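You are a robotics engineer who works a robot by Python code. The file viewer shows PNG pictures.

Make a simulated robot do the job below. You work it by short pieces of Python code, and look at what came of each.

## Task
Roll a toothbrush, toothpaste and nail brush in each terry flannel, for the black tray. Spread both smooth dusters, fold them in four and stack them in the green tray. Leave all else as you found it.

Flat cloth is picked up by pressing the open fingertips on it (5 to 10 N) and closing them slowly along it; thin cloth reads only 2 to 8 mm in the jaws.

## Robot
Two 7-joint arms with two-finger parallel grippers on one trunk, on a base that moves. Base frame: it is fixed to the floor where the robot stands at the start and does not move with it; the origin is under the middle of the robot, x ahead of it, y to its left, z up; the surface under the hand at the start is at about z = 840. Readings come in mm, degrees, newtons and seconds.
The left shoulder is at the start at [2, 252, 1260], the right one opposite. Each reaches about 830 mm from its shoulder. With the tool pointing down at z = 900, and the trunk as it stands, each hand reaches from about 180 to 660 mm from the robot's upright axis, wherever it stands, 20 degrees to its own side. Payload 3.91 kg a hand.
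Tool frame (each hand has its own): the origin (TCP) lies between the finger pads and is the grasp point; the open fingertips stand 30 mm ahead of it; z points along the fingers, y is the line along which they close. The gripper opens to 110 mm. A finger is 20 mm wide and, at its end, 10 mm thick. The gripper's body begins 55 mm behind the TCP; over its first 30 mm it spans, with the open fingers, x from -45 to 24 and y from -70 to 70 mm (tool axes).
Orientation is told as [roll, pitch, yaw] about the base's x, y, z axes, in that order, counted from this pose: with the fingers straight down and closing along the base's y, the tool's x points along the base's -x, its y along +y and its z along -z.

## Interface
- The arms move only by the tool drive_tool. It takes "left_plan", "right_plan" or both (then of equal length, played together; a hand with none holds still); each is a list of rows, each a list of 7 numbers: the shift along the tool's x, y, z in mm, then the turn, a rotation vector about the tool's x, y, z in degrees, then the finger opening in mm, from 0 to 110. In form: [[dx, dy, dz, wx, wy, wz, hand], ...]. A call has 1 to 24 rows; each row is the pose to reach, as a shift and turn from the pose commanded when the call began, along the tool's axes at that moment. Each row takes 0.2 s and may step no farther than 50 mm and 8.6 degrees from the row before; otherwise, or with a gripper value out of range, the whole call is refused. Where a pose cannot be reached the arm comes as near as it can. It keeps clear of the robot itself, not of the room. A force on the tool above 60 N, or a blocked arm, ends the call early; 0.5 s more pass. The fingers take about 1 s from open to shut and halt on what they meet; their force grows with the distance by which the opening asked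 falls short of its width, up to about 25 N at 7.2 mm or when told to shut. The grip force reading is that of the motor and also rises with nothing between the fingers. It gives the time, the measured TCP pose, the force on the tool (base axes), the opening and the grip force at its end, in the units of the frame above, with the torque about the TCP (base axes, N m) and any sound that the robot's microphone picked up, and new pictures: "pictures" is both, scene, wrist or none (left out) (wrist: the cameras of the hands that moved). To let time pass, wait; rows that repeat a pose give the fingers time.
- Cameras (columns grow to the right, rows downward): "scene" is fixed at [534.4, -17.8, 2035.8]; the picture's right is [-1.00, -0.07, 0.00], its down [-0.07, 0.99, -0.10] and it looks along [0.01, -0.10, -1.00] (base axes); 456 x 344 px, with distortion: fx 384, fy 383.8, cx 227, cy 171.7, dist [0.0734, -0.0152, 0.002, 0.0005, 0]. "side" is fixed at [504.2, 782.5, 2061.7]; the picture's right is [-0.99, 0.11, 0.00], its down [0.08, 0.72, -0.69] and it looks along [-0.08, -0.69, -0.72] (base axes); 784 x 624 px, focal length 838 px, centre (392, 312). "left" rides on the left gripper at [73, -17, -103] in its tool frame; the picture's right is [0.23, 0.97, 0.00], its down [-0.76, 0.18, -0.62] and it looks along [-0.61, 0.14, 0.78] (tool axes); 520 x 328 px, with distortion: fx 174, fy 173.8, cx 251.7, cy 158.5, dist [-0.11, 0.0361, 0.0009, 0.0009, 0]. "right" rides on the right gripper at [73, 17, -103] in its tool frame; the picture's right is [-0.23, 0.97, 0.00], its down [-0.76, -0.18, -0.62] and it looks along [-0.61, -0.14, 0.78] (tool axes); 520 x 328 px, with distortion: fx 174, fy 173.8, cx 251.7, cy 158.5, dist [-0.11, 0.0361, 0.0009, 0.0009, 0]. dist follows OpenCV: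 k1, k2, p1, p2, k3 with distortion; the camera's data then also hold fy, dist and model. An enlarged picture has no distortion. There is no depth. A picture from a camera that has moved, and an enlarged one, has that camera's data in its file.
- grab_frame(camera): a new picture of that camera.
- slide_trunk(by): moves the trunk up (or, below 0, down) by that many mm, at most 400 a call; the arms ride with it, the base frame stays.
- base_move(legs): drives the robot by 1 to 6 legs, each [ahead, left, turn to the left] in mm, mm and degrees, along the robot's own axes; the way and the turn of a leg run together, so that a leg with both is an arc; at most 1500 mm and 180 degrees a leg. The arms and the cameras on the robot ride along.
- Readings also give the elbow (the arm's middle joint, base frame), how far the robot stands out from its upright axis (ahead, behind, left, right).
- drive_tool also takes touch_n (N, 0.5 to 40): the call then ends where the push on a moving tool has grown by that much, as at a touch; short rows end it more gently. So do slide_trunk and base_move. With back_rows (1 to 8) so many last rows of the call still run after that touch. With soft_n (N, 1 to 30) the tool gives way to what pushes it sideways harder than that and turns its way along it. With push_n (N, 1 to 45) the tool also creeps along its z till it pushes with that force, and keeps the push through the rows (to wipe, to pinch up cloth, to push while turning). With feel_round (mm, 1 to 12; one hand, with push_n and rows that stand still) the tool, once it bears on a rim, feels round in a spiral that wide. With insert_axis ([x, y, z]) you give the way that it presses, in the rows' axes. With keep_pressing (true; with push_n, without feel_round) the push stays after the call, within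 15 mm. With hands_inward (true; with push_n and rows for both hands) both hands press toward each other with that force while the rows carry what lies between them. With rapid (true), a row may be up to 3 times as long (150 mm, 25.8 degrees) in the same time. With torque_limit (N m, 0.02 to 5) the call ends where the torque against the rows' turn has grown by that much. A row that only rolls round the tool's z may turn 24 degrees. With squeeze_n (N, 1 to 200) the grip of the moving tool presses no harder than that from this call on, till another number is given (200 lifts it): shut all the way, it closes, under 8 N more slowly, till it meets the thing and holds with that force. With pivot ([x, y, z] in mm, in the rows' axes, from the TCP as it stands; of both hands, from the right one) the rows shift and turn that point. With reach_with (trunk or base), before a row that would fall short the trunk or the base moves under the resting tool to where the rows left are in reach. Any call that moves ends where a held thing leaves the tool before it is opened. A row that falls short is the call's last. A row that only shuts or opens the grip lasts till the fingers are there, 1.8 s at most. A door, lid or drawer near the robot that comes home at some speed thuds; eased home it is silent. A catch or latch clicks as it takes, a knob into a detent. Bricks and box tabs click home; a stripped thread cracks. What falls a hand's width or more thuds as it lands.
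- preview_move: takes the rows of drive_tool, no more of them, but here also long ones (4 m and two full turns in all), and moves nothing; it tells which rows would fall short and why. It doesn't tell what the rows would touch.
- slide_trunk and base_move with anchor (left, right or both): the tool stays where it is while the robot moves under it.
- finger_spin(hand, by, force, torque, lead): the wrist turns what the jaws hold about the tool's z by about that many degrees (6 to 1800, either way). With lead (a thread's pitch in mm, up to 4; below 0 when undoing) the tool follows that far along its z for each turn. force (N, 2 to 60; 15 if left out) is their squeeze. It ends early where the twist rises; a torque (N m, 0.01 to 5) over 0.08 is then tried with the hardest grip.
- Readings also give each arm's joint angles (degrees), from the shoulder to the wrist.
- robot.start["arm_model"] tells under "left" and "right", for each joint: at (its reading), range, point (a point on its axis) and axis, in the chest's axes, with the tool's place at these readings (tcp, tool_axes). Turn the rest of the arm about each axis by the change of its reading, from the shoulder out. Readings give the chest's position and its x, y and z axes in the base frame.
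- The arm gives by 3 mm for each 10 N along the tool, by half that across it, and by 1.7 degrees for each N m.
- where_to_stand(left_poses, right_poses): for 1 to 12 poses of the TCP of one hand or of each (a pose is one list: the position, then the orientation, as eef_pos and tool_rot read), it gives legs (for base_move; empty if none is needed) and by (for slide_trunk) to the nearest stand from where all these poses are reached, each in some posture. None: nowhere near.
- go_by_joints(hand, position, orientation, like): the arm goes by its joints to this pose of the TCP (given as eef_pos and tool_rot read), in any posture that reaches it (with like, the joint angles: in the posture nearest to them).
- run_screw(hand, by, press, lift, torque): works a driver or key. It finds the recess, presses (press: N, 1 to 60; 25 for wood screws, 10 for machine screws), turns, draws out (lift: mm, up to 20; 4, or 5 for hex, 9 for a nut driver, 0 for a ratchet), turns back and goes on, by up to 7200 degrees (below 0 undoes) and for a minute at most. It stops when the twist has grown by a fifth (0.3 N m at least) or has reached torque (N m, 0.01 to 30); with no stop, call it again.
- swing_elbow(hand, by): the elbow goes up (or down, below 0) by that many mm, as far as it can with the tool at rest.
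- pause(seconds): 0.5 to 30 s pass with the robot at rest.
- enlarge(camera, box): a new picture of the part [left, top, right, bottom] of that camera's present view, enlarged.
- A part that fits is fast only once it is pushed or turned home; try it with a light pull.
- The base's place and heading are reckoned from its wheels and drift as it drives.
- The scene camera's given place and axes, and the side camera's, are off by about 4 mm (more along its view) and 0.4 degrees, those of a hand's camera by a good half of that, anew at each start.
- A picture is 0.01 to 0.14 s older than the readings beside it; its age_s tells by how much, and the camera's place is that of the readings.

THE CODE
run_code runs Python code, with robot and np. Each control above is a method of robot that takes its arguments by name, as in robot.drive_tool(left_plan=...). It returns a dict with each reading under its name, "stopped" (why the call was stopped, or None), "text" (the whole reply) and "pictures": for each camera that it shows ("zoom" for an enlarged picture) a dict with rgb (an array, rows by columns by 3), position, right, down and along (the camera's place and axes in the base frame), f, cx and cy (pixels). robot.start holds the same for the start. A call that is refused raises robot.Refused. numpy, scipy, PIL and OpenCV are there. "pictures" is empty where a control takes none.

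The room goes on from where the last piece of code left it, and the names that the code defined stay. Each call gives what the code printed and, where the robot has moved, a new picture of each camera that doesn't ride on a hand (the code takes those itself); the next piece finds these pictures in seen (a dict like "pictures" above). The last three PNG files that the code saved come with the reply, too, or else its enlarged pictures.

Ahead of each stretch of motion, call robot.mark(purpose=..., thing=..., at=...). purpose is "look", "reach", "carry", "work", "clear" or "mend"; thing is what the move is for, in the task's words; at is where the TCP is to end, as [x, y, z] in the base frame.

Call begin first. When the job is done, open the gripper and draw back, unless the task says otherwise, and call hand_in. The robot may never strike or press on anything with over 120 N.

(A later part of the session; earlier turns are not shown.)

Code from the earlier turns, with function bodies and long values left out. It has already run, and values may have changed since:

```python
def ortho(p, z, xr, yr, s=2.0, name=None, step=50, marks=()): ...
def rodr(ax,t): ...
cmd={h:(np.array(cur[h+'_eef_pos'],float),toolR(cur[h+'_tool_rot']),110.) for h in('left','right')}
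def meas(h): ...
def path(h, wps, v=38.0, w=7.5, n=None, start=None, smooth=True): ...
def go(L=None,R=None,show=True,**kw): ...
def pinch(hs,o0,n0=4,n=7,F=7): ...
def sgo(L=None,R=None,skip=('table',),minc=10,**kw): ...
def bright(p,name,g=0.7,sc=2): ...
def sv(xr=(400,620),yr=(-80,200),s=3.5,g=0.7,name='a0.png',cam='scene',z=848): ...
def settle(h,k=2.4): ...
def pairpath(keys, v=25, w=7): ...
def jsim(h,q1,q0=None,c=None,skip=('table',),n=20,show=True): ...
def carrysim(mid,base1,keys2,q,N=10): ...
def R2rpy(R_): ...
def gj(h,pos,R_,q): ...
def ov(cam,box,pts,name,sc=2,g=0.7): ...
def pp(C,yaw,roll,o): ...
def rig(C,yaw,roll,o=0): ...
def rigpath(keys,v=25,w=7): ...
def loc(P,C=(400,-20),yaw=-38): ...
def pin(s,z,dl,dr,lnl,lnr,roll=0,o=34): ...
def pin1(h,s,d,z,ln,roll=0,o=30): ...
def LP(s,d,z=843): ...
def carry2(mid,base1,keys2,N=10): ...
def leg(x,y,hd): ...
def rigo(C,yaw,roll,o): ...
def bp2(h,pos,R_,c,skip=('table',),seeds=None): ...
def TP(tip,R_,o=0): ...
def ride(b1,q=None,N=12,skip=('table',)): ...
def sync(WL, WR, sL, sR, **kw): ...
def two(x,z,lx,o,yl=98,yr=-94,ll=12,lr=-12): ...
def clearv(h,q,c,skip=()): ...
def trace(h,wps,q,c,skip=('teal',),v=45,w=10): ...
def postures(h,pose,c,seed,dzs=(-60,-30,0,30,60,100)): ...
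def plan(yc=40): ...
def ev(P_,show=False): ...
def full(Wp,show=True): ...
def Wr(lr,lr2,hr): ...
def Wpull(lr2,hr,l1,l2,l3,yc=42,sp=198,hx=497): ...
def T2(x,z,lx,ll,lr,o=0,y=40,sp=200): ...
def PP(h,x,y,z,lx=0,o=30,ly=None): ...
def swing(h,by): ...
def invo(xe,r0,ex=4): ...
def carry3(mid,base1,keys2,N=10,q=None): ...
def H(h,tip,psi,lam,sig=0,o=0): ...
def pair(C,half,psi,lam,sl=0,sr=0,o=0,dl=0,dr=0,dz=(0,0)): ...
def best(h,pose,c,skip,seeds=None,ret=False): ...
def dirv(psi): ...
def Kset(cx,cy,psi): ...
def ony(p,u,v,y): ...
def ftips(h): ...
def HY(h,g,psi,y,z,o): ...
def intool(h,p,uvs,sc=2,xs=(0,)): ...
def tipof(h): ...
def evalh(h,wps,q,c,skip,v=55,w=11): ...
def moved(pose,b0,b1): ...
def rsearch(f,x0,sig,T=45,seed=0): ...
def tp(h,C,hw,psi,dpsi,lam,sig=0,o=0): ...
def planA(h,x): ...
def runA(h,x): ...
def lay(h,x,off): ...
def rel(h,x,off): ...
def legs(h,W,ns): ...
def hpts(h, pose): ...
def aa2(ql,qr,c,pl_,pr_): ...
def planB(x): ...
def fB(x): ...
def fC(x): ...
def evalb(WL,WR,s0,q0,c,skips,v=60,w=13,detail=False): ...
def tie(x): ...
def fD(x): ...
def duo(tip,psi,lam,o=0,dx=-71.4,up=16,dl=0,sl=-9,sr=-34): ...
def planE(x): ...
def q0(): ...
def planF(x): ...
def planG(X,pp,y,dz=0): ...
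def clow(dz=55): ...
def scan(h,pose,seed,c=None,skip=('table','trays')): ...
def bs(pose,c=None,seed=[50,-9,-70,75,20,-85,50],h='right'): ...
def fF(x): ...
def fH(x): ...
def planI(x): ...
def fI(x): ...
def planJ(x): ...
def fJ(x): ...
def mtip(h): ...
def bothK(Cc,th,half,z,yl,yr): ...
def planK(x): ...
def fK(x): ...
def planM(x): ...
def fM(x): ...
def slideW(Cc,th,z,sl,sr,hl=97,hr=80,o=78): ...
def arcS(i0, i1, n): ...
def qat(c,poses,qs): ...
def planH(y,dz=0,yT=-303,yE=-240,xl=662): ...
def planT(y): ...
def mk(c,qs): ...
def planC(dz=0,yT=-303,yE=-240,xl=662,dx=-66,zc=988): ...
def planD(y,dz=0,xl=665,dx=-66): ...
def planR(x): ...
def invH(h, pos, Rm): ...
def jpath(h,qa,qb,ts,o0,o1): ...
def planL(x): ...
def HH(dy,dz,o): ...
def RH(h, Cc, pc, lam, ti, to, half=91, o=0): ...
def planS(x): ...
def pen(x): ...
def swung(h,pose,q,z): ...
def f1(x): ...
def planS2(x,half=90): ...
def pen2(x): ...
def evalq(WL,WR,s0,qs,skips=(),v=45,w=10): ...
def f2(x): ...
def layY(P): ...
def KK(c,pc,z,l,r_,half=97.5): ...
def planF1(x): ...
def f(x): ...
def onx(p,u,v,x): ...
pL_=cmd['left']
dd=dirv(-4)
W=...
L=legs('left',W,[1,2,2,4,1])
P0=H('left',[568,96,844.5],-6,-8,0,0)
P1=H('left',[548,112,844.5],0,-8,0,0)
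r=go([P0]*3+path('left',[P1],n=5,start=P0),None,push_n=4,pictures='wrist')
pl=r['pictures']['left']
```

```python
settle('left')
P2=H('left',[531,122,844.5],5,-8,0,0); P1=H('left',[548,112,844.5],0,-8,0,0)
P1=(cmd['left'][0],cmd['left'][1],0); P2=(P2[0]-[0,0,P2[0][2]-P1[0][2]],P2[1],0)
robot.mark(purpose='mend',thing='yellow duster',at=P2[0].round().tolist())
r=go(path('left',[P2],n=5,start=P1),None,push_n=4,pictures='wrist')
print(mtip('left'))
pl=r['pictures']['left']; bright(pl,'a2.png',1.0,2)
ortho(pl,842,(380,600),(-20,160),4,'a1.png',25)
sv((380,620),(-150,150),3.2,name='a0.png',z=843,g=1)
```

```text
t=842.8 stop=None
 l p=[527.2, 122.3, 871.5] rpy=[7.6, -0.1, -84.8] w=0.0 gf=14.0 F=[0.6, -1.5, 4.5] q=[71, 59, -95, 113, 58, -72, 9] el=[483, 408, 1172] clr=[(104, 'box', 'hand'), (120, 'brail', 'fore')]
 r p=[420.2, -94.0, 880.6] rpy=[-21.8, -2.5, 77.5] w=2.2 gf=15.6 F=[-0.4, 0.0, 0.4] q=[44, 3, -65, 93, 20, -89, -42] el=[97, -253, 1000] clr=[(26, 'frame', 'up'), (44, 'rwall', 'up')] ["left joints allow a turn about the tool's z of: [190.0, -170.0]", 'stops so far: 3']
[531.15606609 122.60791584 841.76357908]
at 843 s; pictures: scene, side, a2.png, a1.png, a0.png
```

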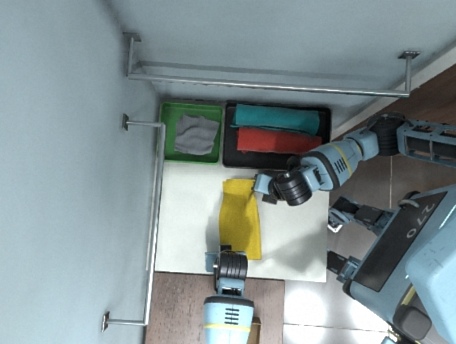

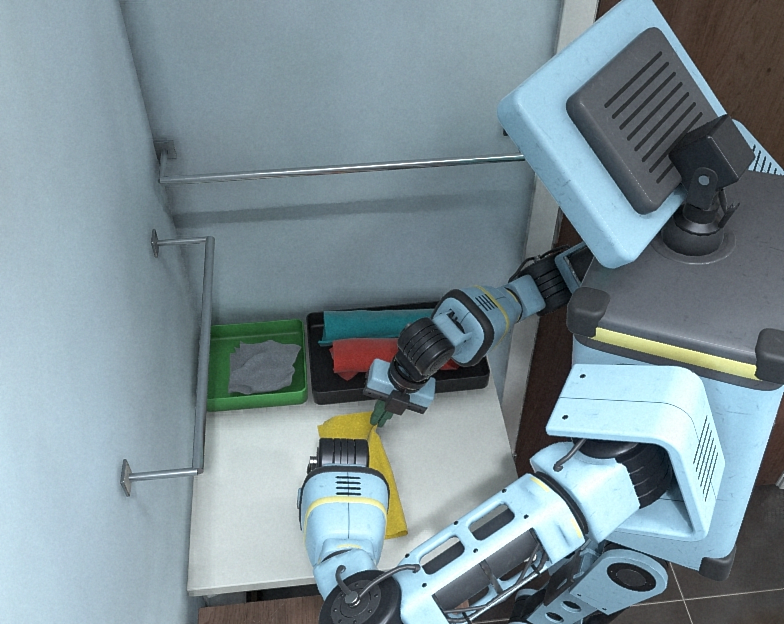

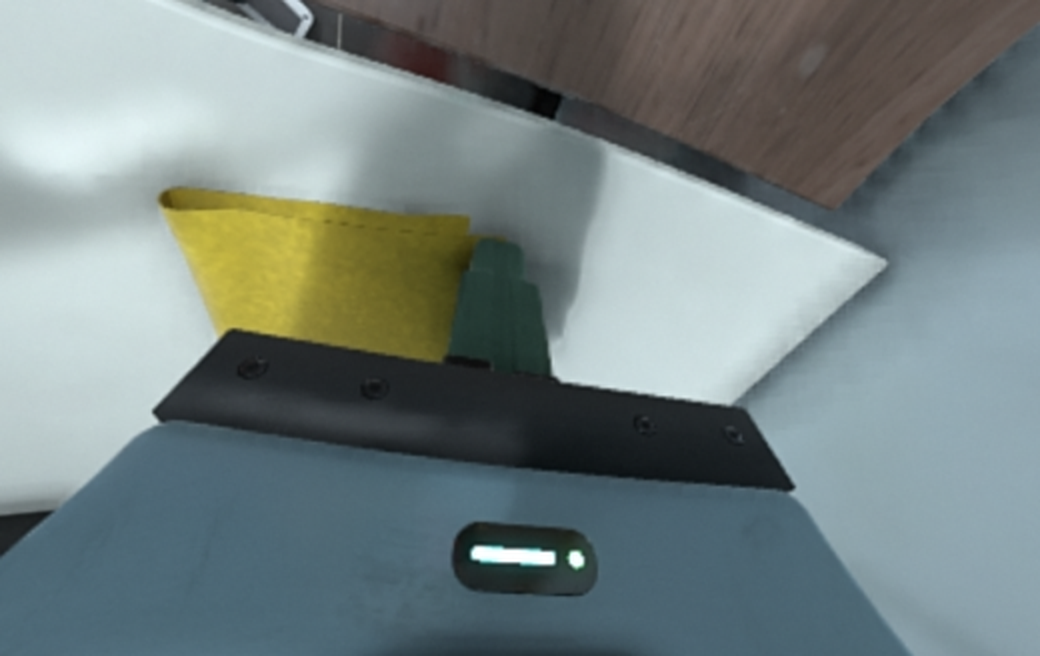

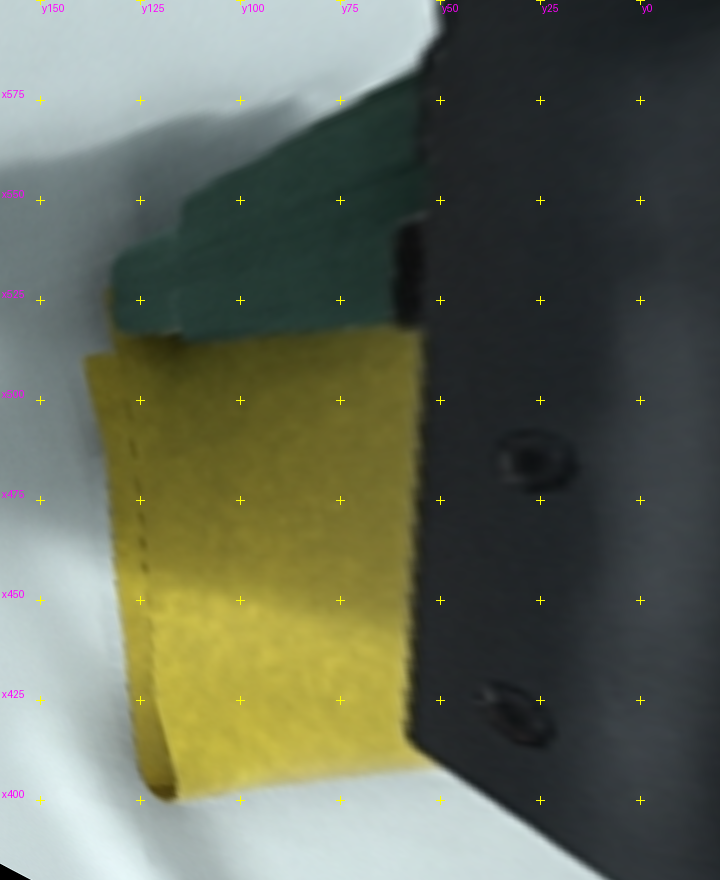

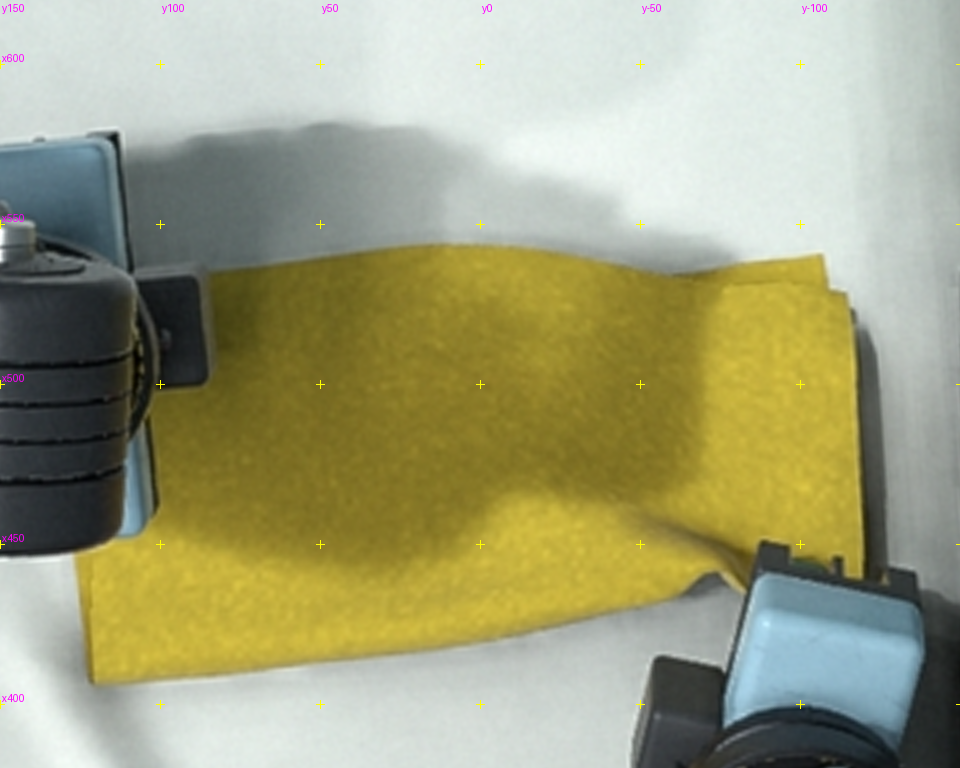

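```python
settle('left')
pR=cmd['right']; dR=dirv(-5); p2=-84
def planT2(y):
    WL=[H('left',[531,122,860],5,-8,0,0),H('left',[531,118,880],0,-6,-2,15),H('left',[532,100,895],-15,-4,-4,35),H('left',[532+y[0],65+y[1],905+y[2]],-48+y[3],y[4],-6+y[5],50),H('left',[507,12,882],p2,0,-8,50)]
    WR=[(pR[0],pR[1],24),(pR[0]-dR*20+[0,0,1],pR[1],24),H('right',[425+y[12],-80+y[13],885],-16+y[14],-14+y[15],-6+y[16],30),H('right',[445+y[6],-30+y[7],905+y[8]],-45+y[9],-5+y[10],-14+y[11],50),H('right',[434,4,884],p2,0,-24,50)]
    return WL,WR
def f(y):
    if y[2]<-15 or y[8]<-15: return -1e9
    WL,WR=planT2(y); o,Q=evalq(WL,WR,cmd,q0(),('table',))
    return min(o[2:].min(),30)+0.2*np.minimum(o[2:],35).mean()-0.02*np.abs(y).sum()-0.6*np.maximum(0,-102-Q[:,[5,12]]).sum()
yT=rsearch(f,np.zeros(17),[15,15,10,10,8,5,15,15,10,10,8,5,8,8,4,4,4],T=60); print(yT.round())
WL,WR=planT2(yT); o,qT=evalb(WL,WR,cmd,q0(),None,('table',),v=30,w=7,detail=True)
```

```text
evals 434 score 35.5
[-0. -2. -1.  3. 13. -2. -2.  2. 22.  0. -3.  5.  6. -1. -1.  0. -2.]
0 (54, 'err') (31, 'frame up') 147 [73, 60, -94, 115, 59, -74, 9] [44, 3, -65, 93, 21, -89, -42] [97, -254, 1000]
1 (54, 'err') (26, 'frame up') 149 [76, 59, -94, 115, 64, -77, 3] [42, 5, -65, 98, 20, -91, -41] [84, -259, 993]
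2 (53, 'err') (30, 'frame up') 136 [79, 56, -94, 113, 68, -80, -12] [46, 0, -59, 92, 30, -96, -42] [115, -244, 1010]
3 (54, 'err') (35, 'j2') 51 [84, 42, -96, 97, 81, -91, -46] [54, -9, -64, 86, 34, -102, -6] [166, -215, 1049]
4 (54, 'err') (30, 'self') 31 [82, 42, -100, 108, 65, -78, -69] [38, -9, -63, 93, 13, -93, 30] [109, -180, 989]
at 843 s; pictures: none, as the robot has not moved
```

```python
robot.mark(purpose='reach',thing='yellow duster',at=WL[-1][0].round().tolist())
L,R=sync(WL[2:],WR[2:],WL[1],WR[1],v=36,w=7.5)
L=legs('left',WL[:2],[1,2])+L; R=legs('right',WR[:2],[1,2])+R; print(len(L))
r=sgo(L,R,skip=('table',),minc=10,pictures='wrist')
pl=r['pictures']['left']; pr=r['pictures']['right']
ortho(pl,841,(380,600),(-150,170),3.2,'a1.png',25); ortho(pr,841,(380,600),(-150,170),3.2,'a2.png',25)
sv((380,600),(-150,170),3.2,name='a0.png',z=841,g=1)
```

```text
17
sim left {'c': (65, 'brail', 'fore', 10), 's': 220, 'e': 0.1} [  82.   42. -100.  108.   65.  -78.  -69.] [ 514.  302. 1187.]
sim right {'c': (20, 'frame', 'up', 2), 's': 35, 'e': 0.1} [ 38.  -9. -63.  93.  13. -93.  30.] [ 109. -180.  989.]
sim arm-arm -3
preview: every row is in reach
t=846.9 stop=None
 l p=[502.7, 11.8, 910.6] rpy=[-0.5, 8.0, -173.9] w=50.0 gf=0.1 F=[0.3, -0.4, 0.1] q=[82, 42, -100, 108, 65, -79, -69] el=[514, 302, 1185] clr=[(110, 'brail', 'up'), (136, 'black', 'hand')]
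 r p=[422.5, 1.6, 911.4] rpy=[0.3, -23.8, 5.7] w=50.2 gf=0.1 F=[-0.5, 0.3, 0.3] q=[37, -10, -62, 93, 12, -93, 29] el=[107, -175, 987] clr=[(90, 'black', 'fore'), (95, 'trays', 'fore')] ["left joints allow a turn about the tool's z of: [110.0, -270.0]", "right joints allow a turn about the tool's z of: [0.0, -160.0]", 'stops so far: 3']
at 847 s; pictures: scene, side, a1.png, a2.png, a0.png
```

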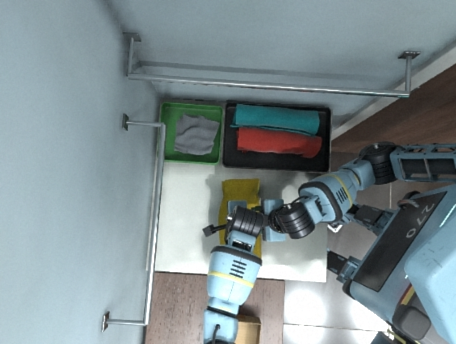

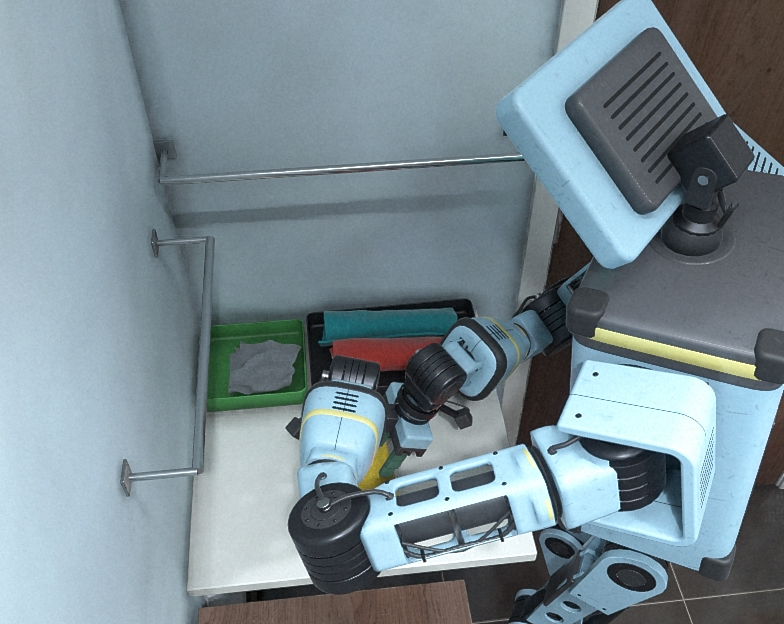

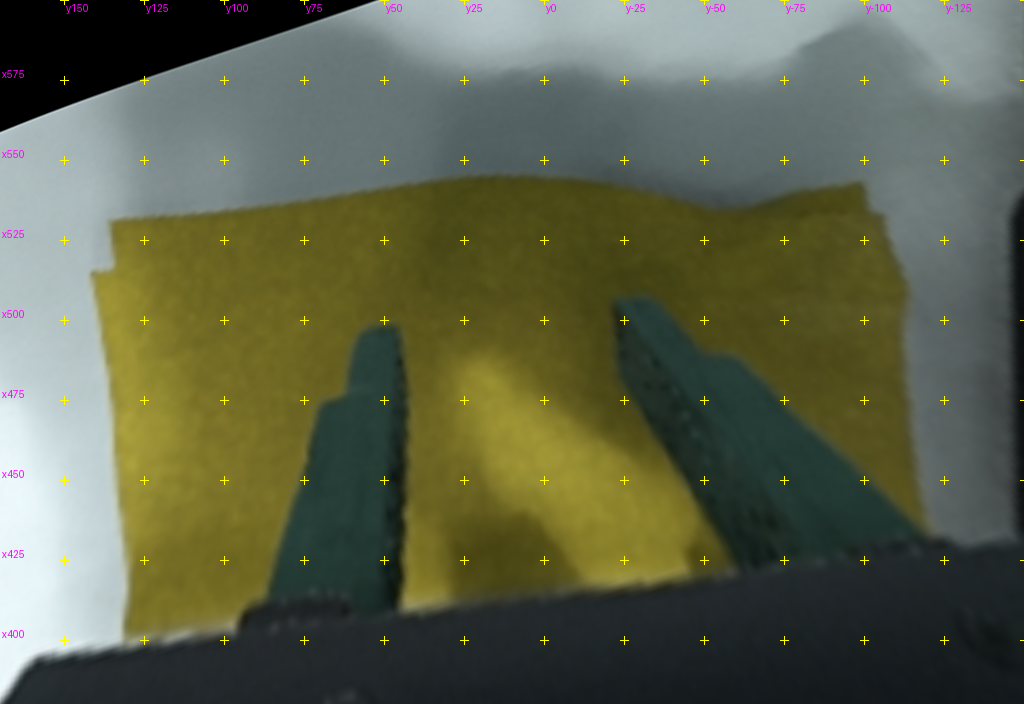

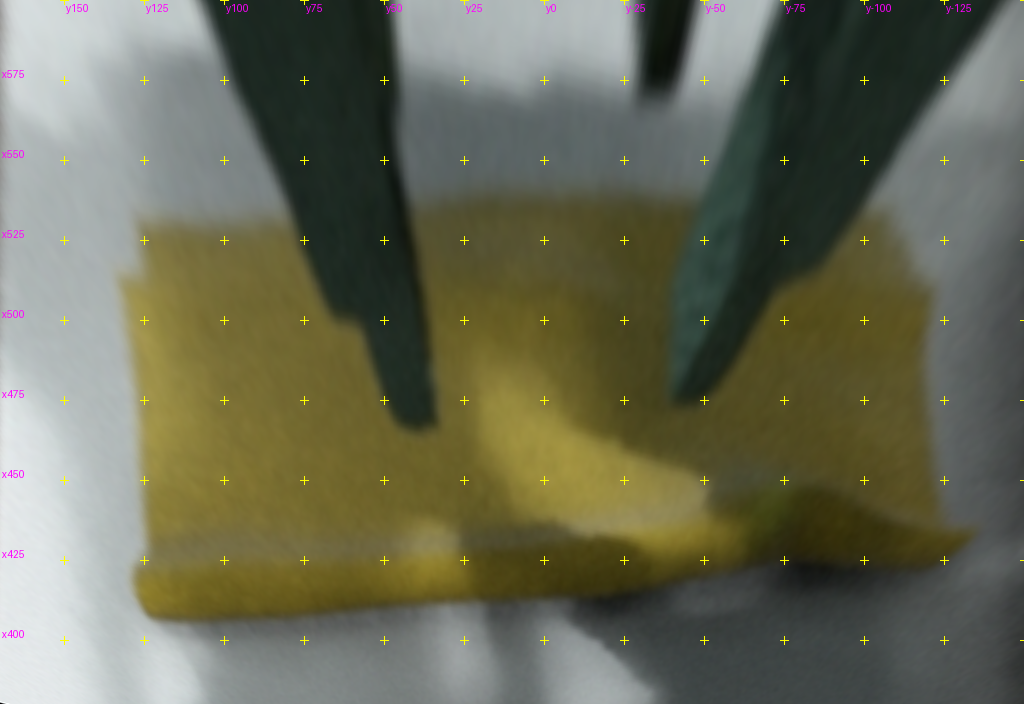

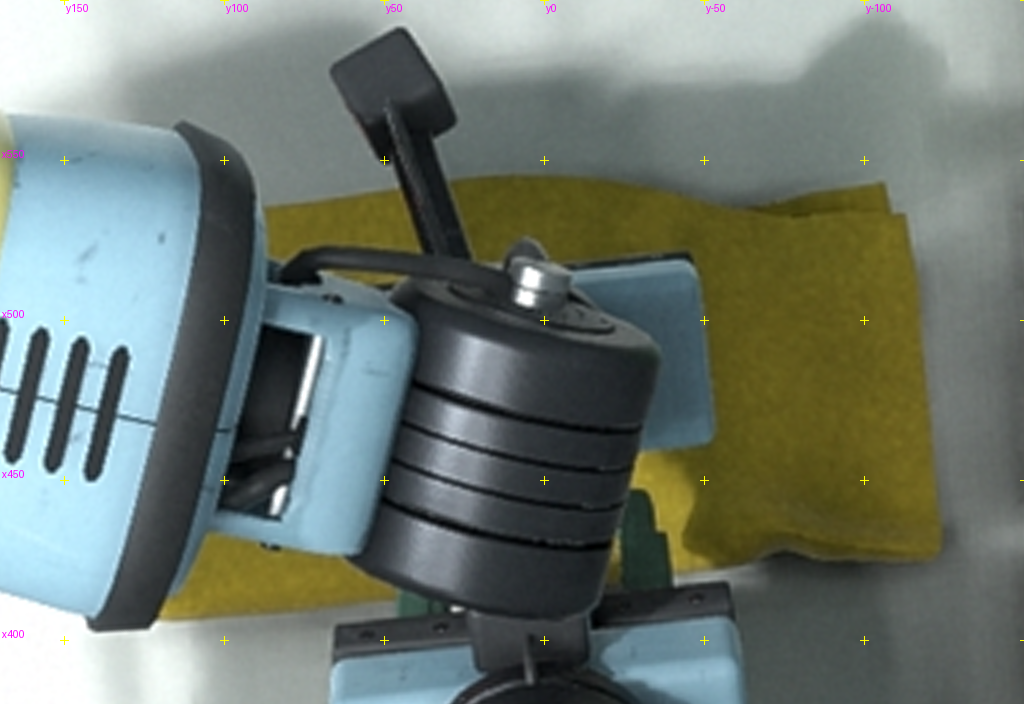

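```python
robot.mark(purpose='reach',thing='yellow duster',at=[503,12,873])
WL=[H('left',[506,13,862],-83,0,-8,50),H('left',[506,13,843.5],-83,0,-8,50)]
WR=[H('right',[435,0.5,865],-83,0,-25,50),H('right',[435,0.5,847],-83,0,-25,50)]
L=legs('left',WL,[1,2]); R=legs('right',WR,[1,2])
r=sgo(L,R,skip=('table','trays'),minc=10,show=False)
robot.mark(purpose='work',thing='yellow duster',at=[502,12,871])
r=pinch(['left','right'],50,n0=4,n=8,F=8)
print(mtip('left'),mtip('right'))
pl=robot.grab_frame(camera='left')['pictures']['left']; pr=robot.grab_frame(camera='right')['pictures']['right']
ortho(pl,841,(380,600),(-150,170),3.2,'a0.png',25); bright(pl,'a1.png',0.8,2); bright(pr,'a2.png',0.8,2)
```

```text
sim left {'c': (113, 'brail', 'up', 0), 's': 221, 'e': 0.1} [  78.   40. -101.  105.   62.  -75.  -69.] [ 509.  297. 1166.]
sim right {'c': (73, 'black', 'fore', 2), 's': 30, 'e': 0.1} [ 35.  -7. -64.  90.  11. -86.  28.] [  93. -180.  978.]
sim arm-arm -1
preview: every row is in reach
t=853.3 stop=None
 l p=[501.6, 13.2, 871.6] rpy=[-0.2, 8.0, -173.0] w=10.0 gf=15.0 F=[-1.6, -0.1, 8.7] q=[78, 40, -101, 104, 61, -75, -69] el=[508, 298, 1164] clr=[(116, 'black', 'hand'), (118, 'brail', 'up')]
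 r p=[424.4, -1.5, 873.6] rpy=[0.5, -24.9, 6.4] w=10.2 gf=14.0 F=[-0.7, 0.7, 7.5] q=[35, -8, -63, 89, 11, -86, 28] el=[94, -177, 979] clr=[(74, 'black', 'fore'), (78, 'trays', 'fore')] ["left joints allow a turn about the tool's z of: [110.0, -290.0]", "right joints allow a turn about the tool's z of: [0.0, -160.0]", 'stops so far: 3']
[505.73128442  13.81276391 841.89213893] [4.36922696e+02 1.68083296e-01 8.46389716e+02]
at 853 s; pictures: scene, side, a0.png, a1.png, a2.png
```

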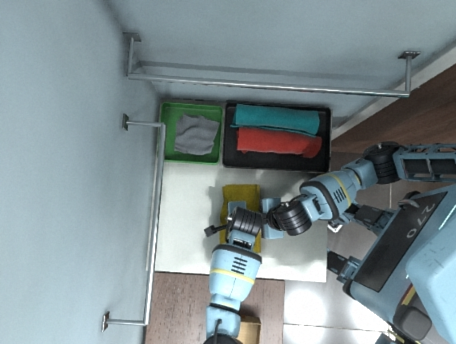

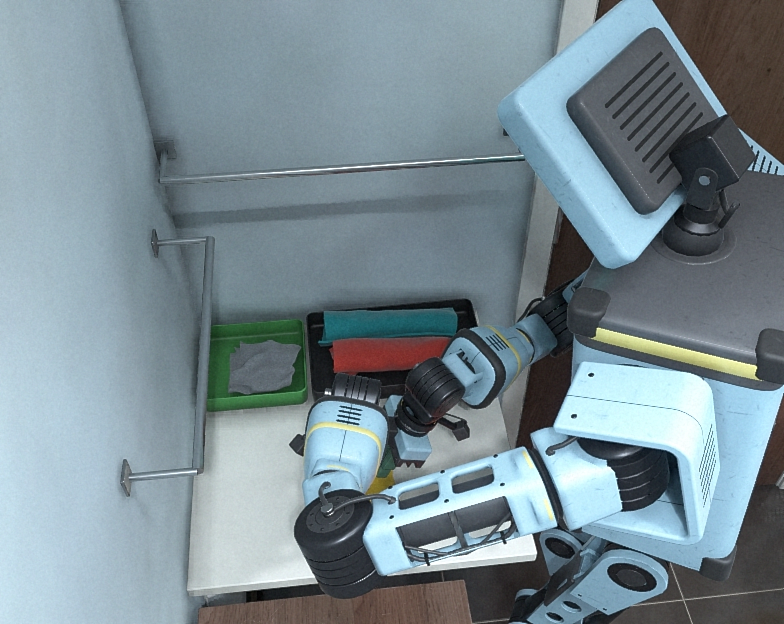

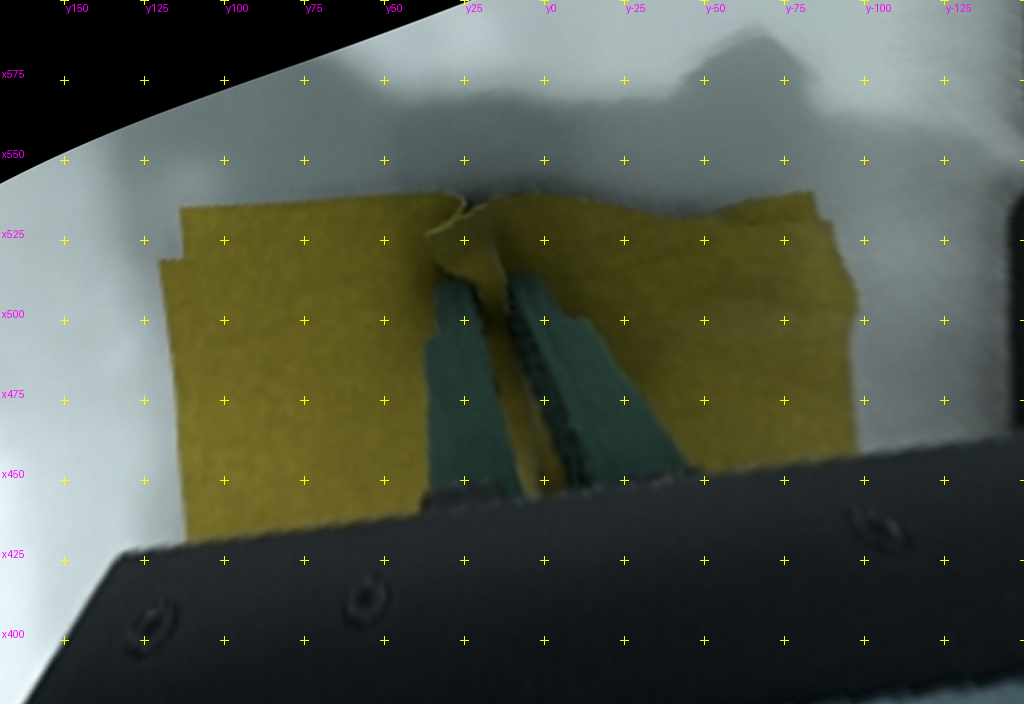

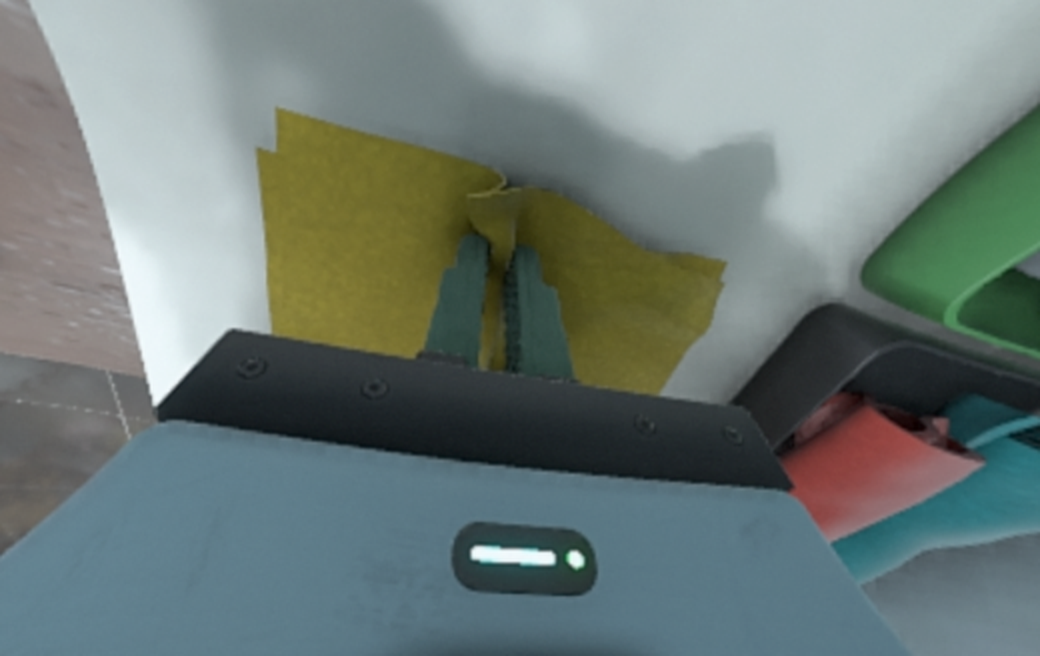

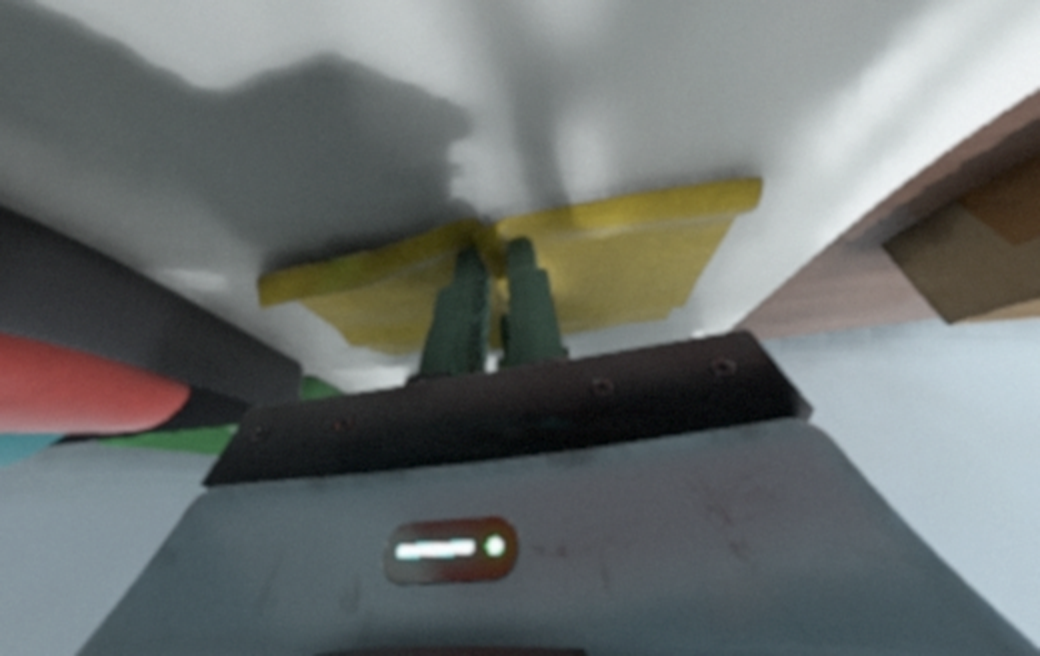

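```python
tl0,tr0=mtip('left'),mtip('right'); vec=tr0-tl0; print(vec,np.linalg.norm(vec[:2]),np.degrees(np.arctan2(-vec[1],-vec[0])))
def duo2(tip,psi,lam,o=0,dx=-70,up=5,dl=0,sl=-9,sr=-30,skew=0):
    Rz=rodr([0,0,1],np.radians(psi+90)); tip=np.array(tip,float)
    return H('left',tip,psi,lam,sl,o),H('right',tip+Rz@[dx,skew+up*np.sin(np.radians(-lam)),up*np.cos(np.radians(lam))],psi,lam+dl,sr,o)
print(tipof('right'),duo2(tl0,-83,0,skew=-5)[1][0]+duo2(tl0,-83,0,skew=-5,sr=-25)[1][1]@[0,0,30])
def planC2(y,xl=666):
    K=[duo2([512+y[0],8+y[1],948],-86+y[2],-2+y[3],up=4.5,sl=-8,sr=-26,skew=-4),
       duo2([575+y[4],-110,992],-98+y[5],-16+y[6],up=6,sl=-11+y[7],sr=-32+y[8],skew=-3),
       duo2([640+y[9],-228,992],-95+y[10],-45+y[11],up=7,sl=-11+y[7],sr=-33+y[8],skew=-1),
       duo2([xl,-314,960],-92,-58+y[12],up=7,dl=y[13],sl=-11+y[7],sr=-32+y[8]),
       duo2([xl,-272,938],-92,-52+y[12],up=7,dl=3+y[13],sl=-11+y[7],sr=-32+y[8]),
       duo2([xl,-240,900],-92,-43+y[14],up=6,dl=6+y[15],sl=-11+y[7],sr=-31+y[8]),
       duo2([xl,-212,868],-92,-36+y[14],up=5,dl=9+y[15],sl=-11+y[7],sr=-30+y[8])]
    return [k[0] for k in K],[k[1] for k in K]
settle('left');settle('right')
WL,WR=planC2(np.zeros(16)); evalb(WL,WR,cmd,q0(),None,('table','trays'),v=25,w=6,detail=True);
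```

```text
[-68.80858798 -13.64468062   4.49757677] 70.14840760365304 11.216195388293995
[4.36922696e+02 1.68083296e-01 8.46389716e+02] [4.34558252e+02 3.62652664e-02 8.45683667e+02]
0 (54, 'err') (21, 'j2') 29 [88, 45, -95, 113, 71, -82, -72] [44, -12, -62, 97, 14, -101, 33] [137, -181, 1012]
1 (54, 'err') (21, 'j2') 31 [89, 35, -89, 94, 74, -70, -93] [55, -11, -60, 88, 7, -103, 33] [173, -210, 1057]
2 (18, 'brail wrist') (29, 'j2') 35 [79, 26, -79, 70, 79, -41, -108] [67, -9, -71, 67, -1, -93, 21] [198, -235, 1105]
3 (24, 'bwall hand') (41, 'frame up') 21 [73, 7, -67, 36, 96, -29, -140] [68, -8, -77, 51, -6, -78, 19] [197, -244, 1109]
4 (24, 'bwall hand') (30, 'j2') 27 [73, 15, -74, 47, 89, -31, -126] [66, -10, -74, 51, -3, -78, 21] [198, -228, 1102]
5 (24, 'bwall hand') (21, 'j2') 34 [73, 16, -80, 49, 84, -35, -121] [66, -12, -74, 48, 6, -73, 25] [199, -219, 1100]
6 (25, 'bwall hand') (18, 'j2') 33 [73, 17, -83, 48, 82, -38, -118] [71, -12, -87, 44, 26, -65, 34] [209, -221, 1120]
at 853 s; pictures: none, as the robot has not moved
```

```python
def f(y):
    if abs(y[8])>4 or abs(y[7])>5 or y[14]>8 or abs(y[13])>8 or abs(y[15])>6 or y[9]<-15: return -1e9
    WL,WR=planC2(y); o,Q=evalq(WL,WR,cmd,q0(),('table','trays'))
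    return min(o.min(),30)+0.3*np.minimum(o,33).mean()-0.03*np.abs(y).sum()-0.6*np.maximum(0,-102-Q[:,[5,12]]).sum()
yC=rsearch(f,np.zeros(16),[12,8,4,5,15,5,6,2,2,8,4,5,4,3,3,3],T=60); print(yC.round())
WL,WR=planC2(yC); evalb(WL,WR,cmd,q0(),None,('table','trays'),v=25,w=6,detail=True)
robot.mark(purpose='work',thing='yellow duster',at=WL[0][0].round().tolist())
sL=(meas('left')[0]+[0,0,1.5],cmd['left'][1],0); sR=(meas('right')[0]+[0,0,1.5],cmd['right'][1],0)
L,R=sync(WL[:1],WR[:1],sL,sR,v=17,w=5)
r=sgo([sL]*3+L,[sR]*3+R,skip=('table','trays'),minc=10,pictures='wrist')
bright(r['pictures']['left'],'a1.png',0.8,2); bright(r['pictures']['right'],'a2.png',0.8,2)
```

```text
evals 221 score 32.4
[-5.  7. -0.  6. -6. -6.  8. -1. -4. -1.  2. -4.  1. -2.  1.  0.]
0 (54, 'err') (25, 'j2') 29 [89, 41, -96, 111, 73, -88, -72] [41, -11, -59, 99, 17, -100, 33] [126, -180, 1003]
1 (54, 'err') (26, 'j2') 31 [91, 31, -91, 91, 75, -77, -99] [51, -10, -57, 92, 4, -101, 39] [159, -205, 1038]
2 (26, 'brail wrist') (33, 'j2') 40 [77, 28, -78, 73, 75, -37, -103] [65, -6, -73, 71, -4, -90, 20] [188, -248, 1095]
3 (26, 'bwall hand') (27, 'frame up') 33 [74, 7, -69, 37, 93, -29, -136] [67, -5, -77, 56, -8, -76, 19] [187, -258, 1101]
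4 (26, 'bwall hand') (36, 'frame up') 38 [74, 15, -76, 48, 86, -31, -123] [65, -7, -74, 56, -5, -76, 21] [189, -241, 1093]
5 (26, 'bwall hand') (36, 'j2') 39 [74, 16, -80, 49, 82, -35, -118] [62, -9, -69, 54, 1, -71, 23] [186, -228, 1082]
6 (27, 'bwall hand') (24, 'j2') 38 [73, 17, -84, 49, 80, -38, -116] [60, -11, -66, 50, 6, -66, 25] [185, -215, 1075]
sim left {'c': (93, 'brail', 'fore', 9), 's': 216, 'e': 0} [ 89.  41. -96. 111.  73. -88. -72.] [ 519.  298. 1217.]
sim right {'c': (74, 'black', 'fore', 0), 's': 29, 'e': 0.3} [  41.  -11.  -58.   99.   16. -100.   32.] [ 125. -177. 1001.]
sim arm-arm -3
preview: every row is in reach
t=855.8 stop=None
 l p=[502.5, 12.5, 977.8] rpy=[-4.3, 8.2, -176.8] w=10.0 gf=14.5 F=[-0.8, -0.5, -0.1] q=[88, 42, -95, 112, 73, -88, -72] el=[519, 299, 1214] clr=[(93, 'brail', 'fore'), (166, 'bwall', 'hand')]
 r p=[424.6, 2.5, 978.3] rpy=[4.7, -25.5, 2.1] w=10.0 gf=14.2 F=[-0.4, 0.2, -0.3] q=[42, -10, -60, 99, 18, -100, 34] el=[129, -184, 1004] clr=[(91, 'black', 'up'), (95, 'trays', 'up')] ["left joints allow a turn about the tool's z of: [100.0, -250.0]", "right joints allow a turn about the tool's z of: [0.0, -160.0]", 'stops so far: 3']
at 856 s; pictures: scene, side, a1.png, a2.png
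```

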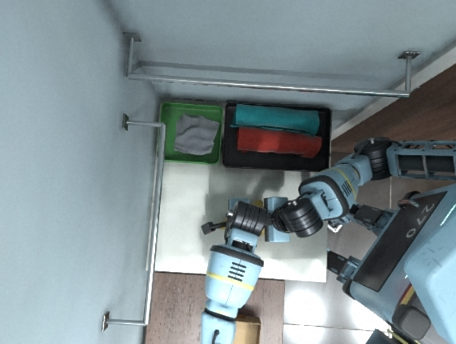

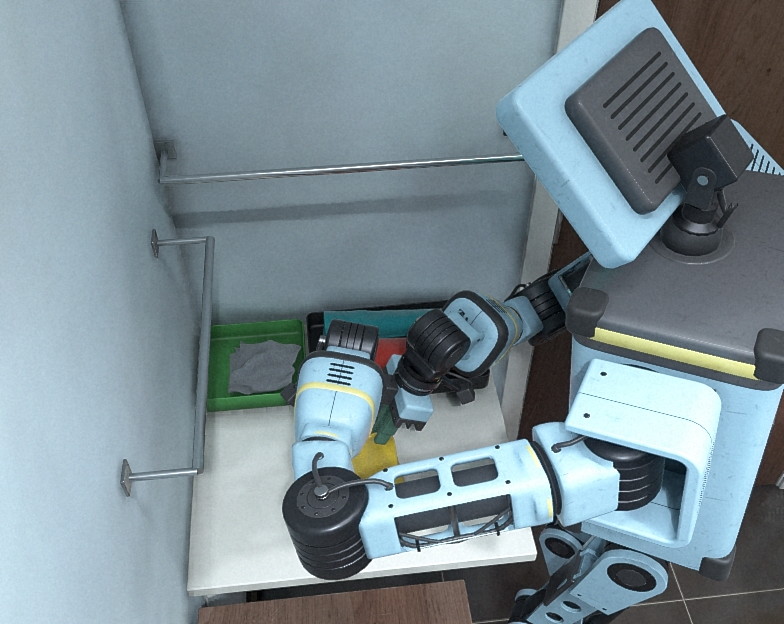

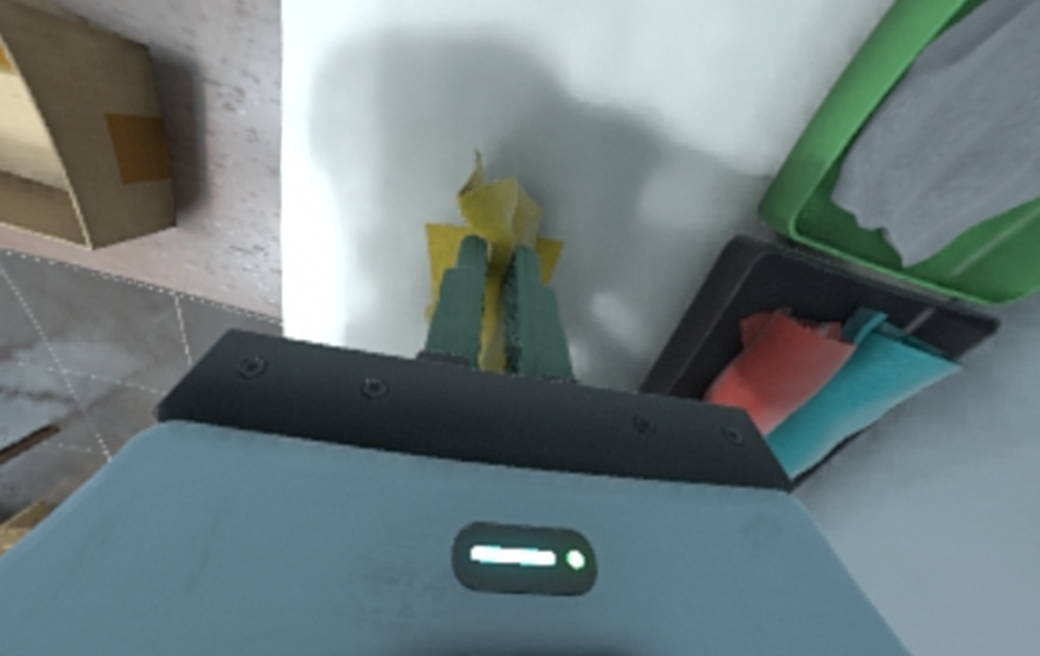

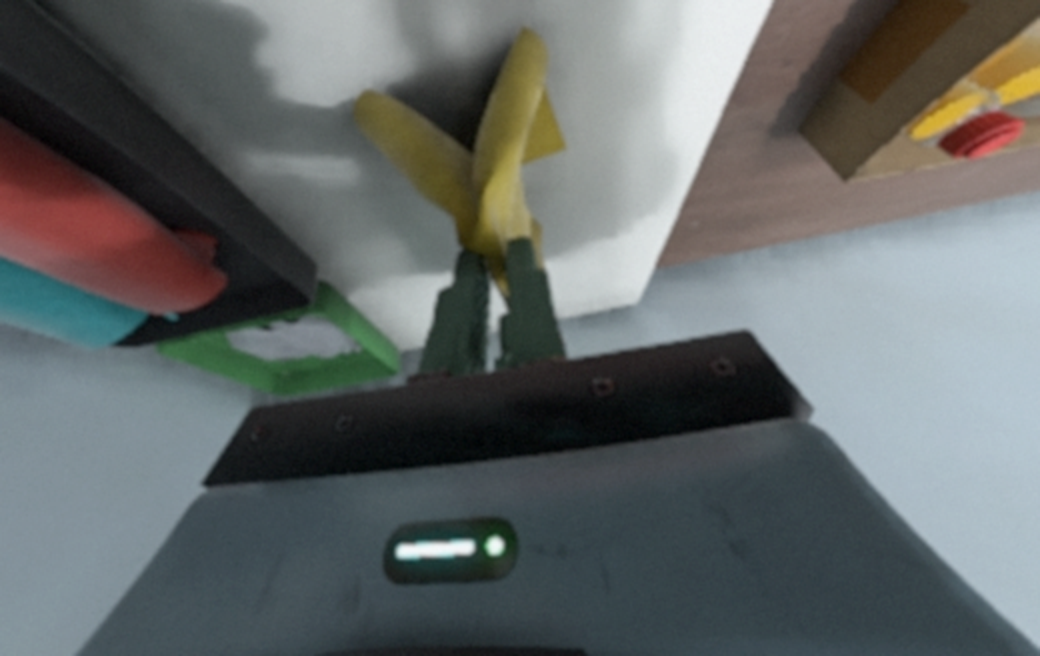

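```python
robot.mark(purpose='carry',thing='yellow duster',at=WL[2][0].round().tolist())
L,R=sync(WL[1:3],WR[1:3],cmd['left'],cmd['right'],v=20,w=5); print(len(L))
r=sgo(L,R,skip=('table','trays'),minc=10,pictures='wrist')
pl=r['pictures']['left']; pr=r['pictures']['right']
bright(pl,'a1.png',0.7,2); bright(pr,'a2.png',0.7,2)
sv((500,760),(-370,-140),3.5,name='a0.png',z=900)
```

```text
16
sim left {'c': (21, 'brail', 'wrist', 12), 's': 201, 'e': 0} [  77.   28.  -78.   73.   74.  -37. -103.] [ 504.  227. 1159.]
sim right {'c': (30, 'frame', 'up', 15), 's': 49, 'e': 0} [ 66.  -6. -74.  72.  -4. -91.  21.] [ 189. -250. 1096.]
sim arm-arm 3
preview: every row is in reach
t=860.1 stop=None
 l p=[634.8, -204.9, 1011.2] rpy=[49.2, 7.7, -174.4] w=10.0 gf=15.6 F=[-0.5, 0.2, 0.1] q=[77, 28, -78, 73, 74, -37, -103] el=[504, 227, 1160] clr=[(26, 'brail', 'wrist'), (35, 'bwall', 'hand')]
 r p=[553.6, -200.3, 1011.4] rpy=[-54.9, -23.2, 26.1] w=10.2 gf=14.0 F=[-0.2, 0.8, 0.2] q=[66, -6, -74, 71, -4, -90, 20] el=[189, -248, 1096] clr=[(32, 'frame', 'up'), (50, 'rwall', 'up')] ["left joints allow a turn about the tool's z of: [70.0, -310.0]", "right joints allow a turn about the tool's z of: [90.0, -170.0]", 'stops so far: 3']
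at 861 s; pictures: scene, side, a1.png, a2.png, a0.png
```

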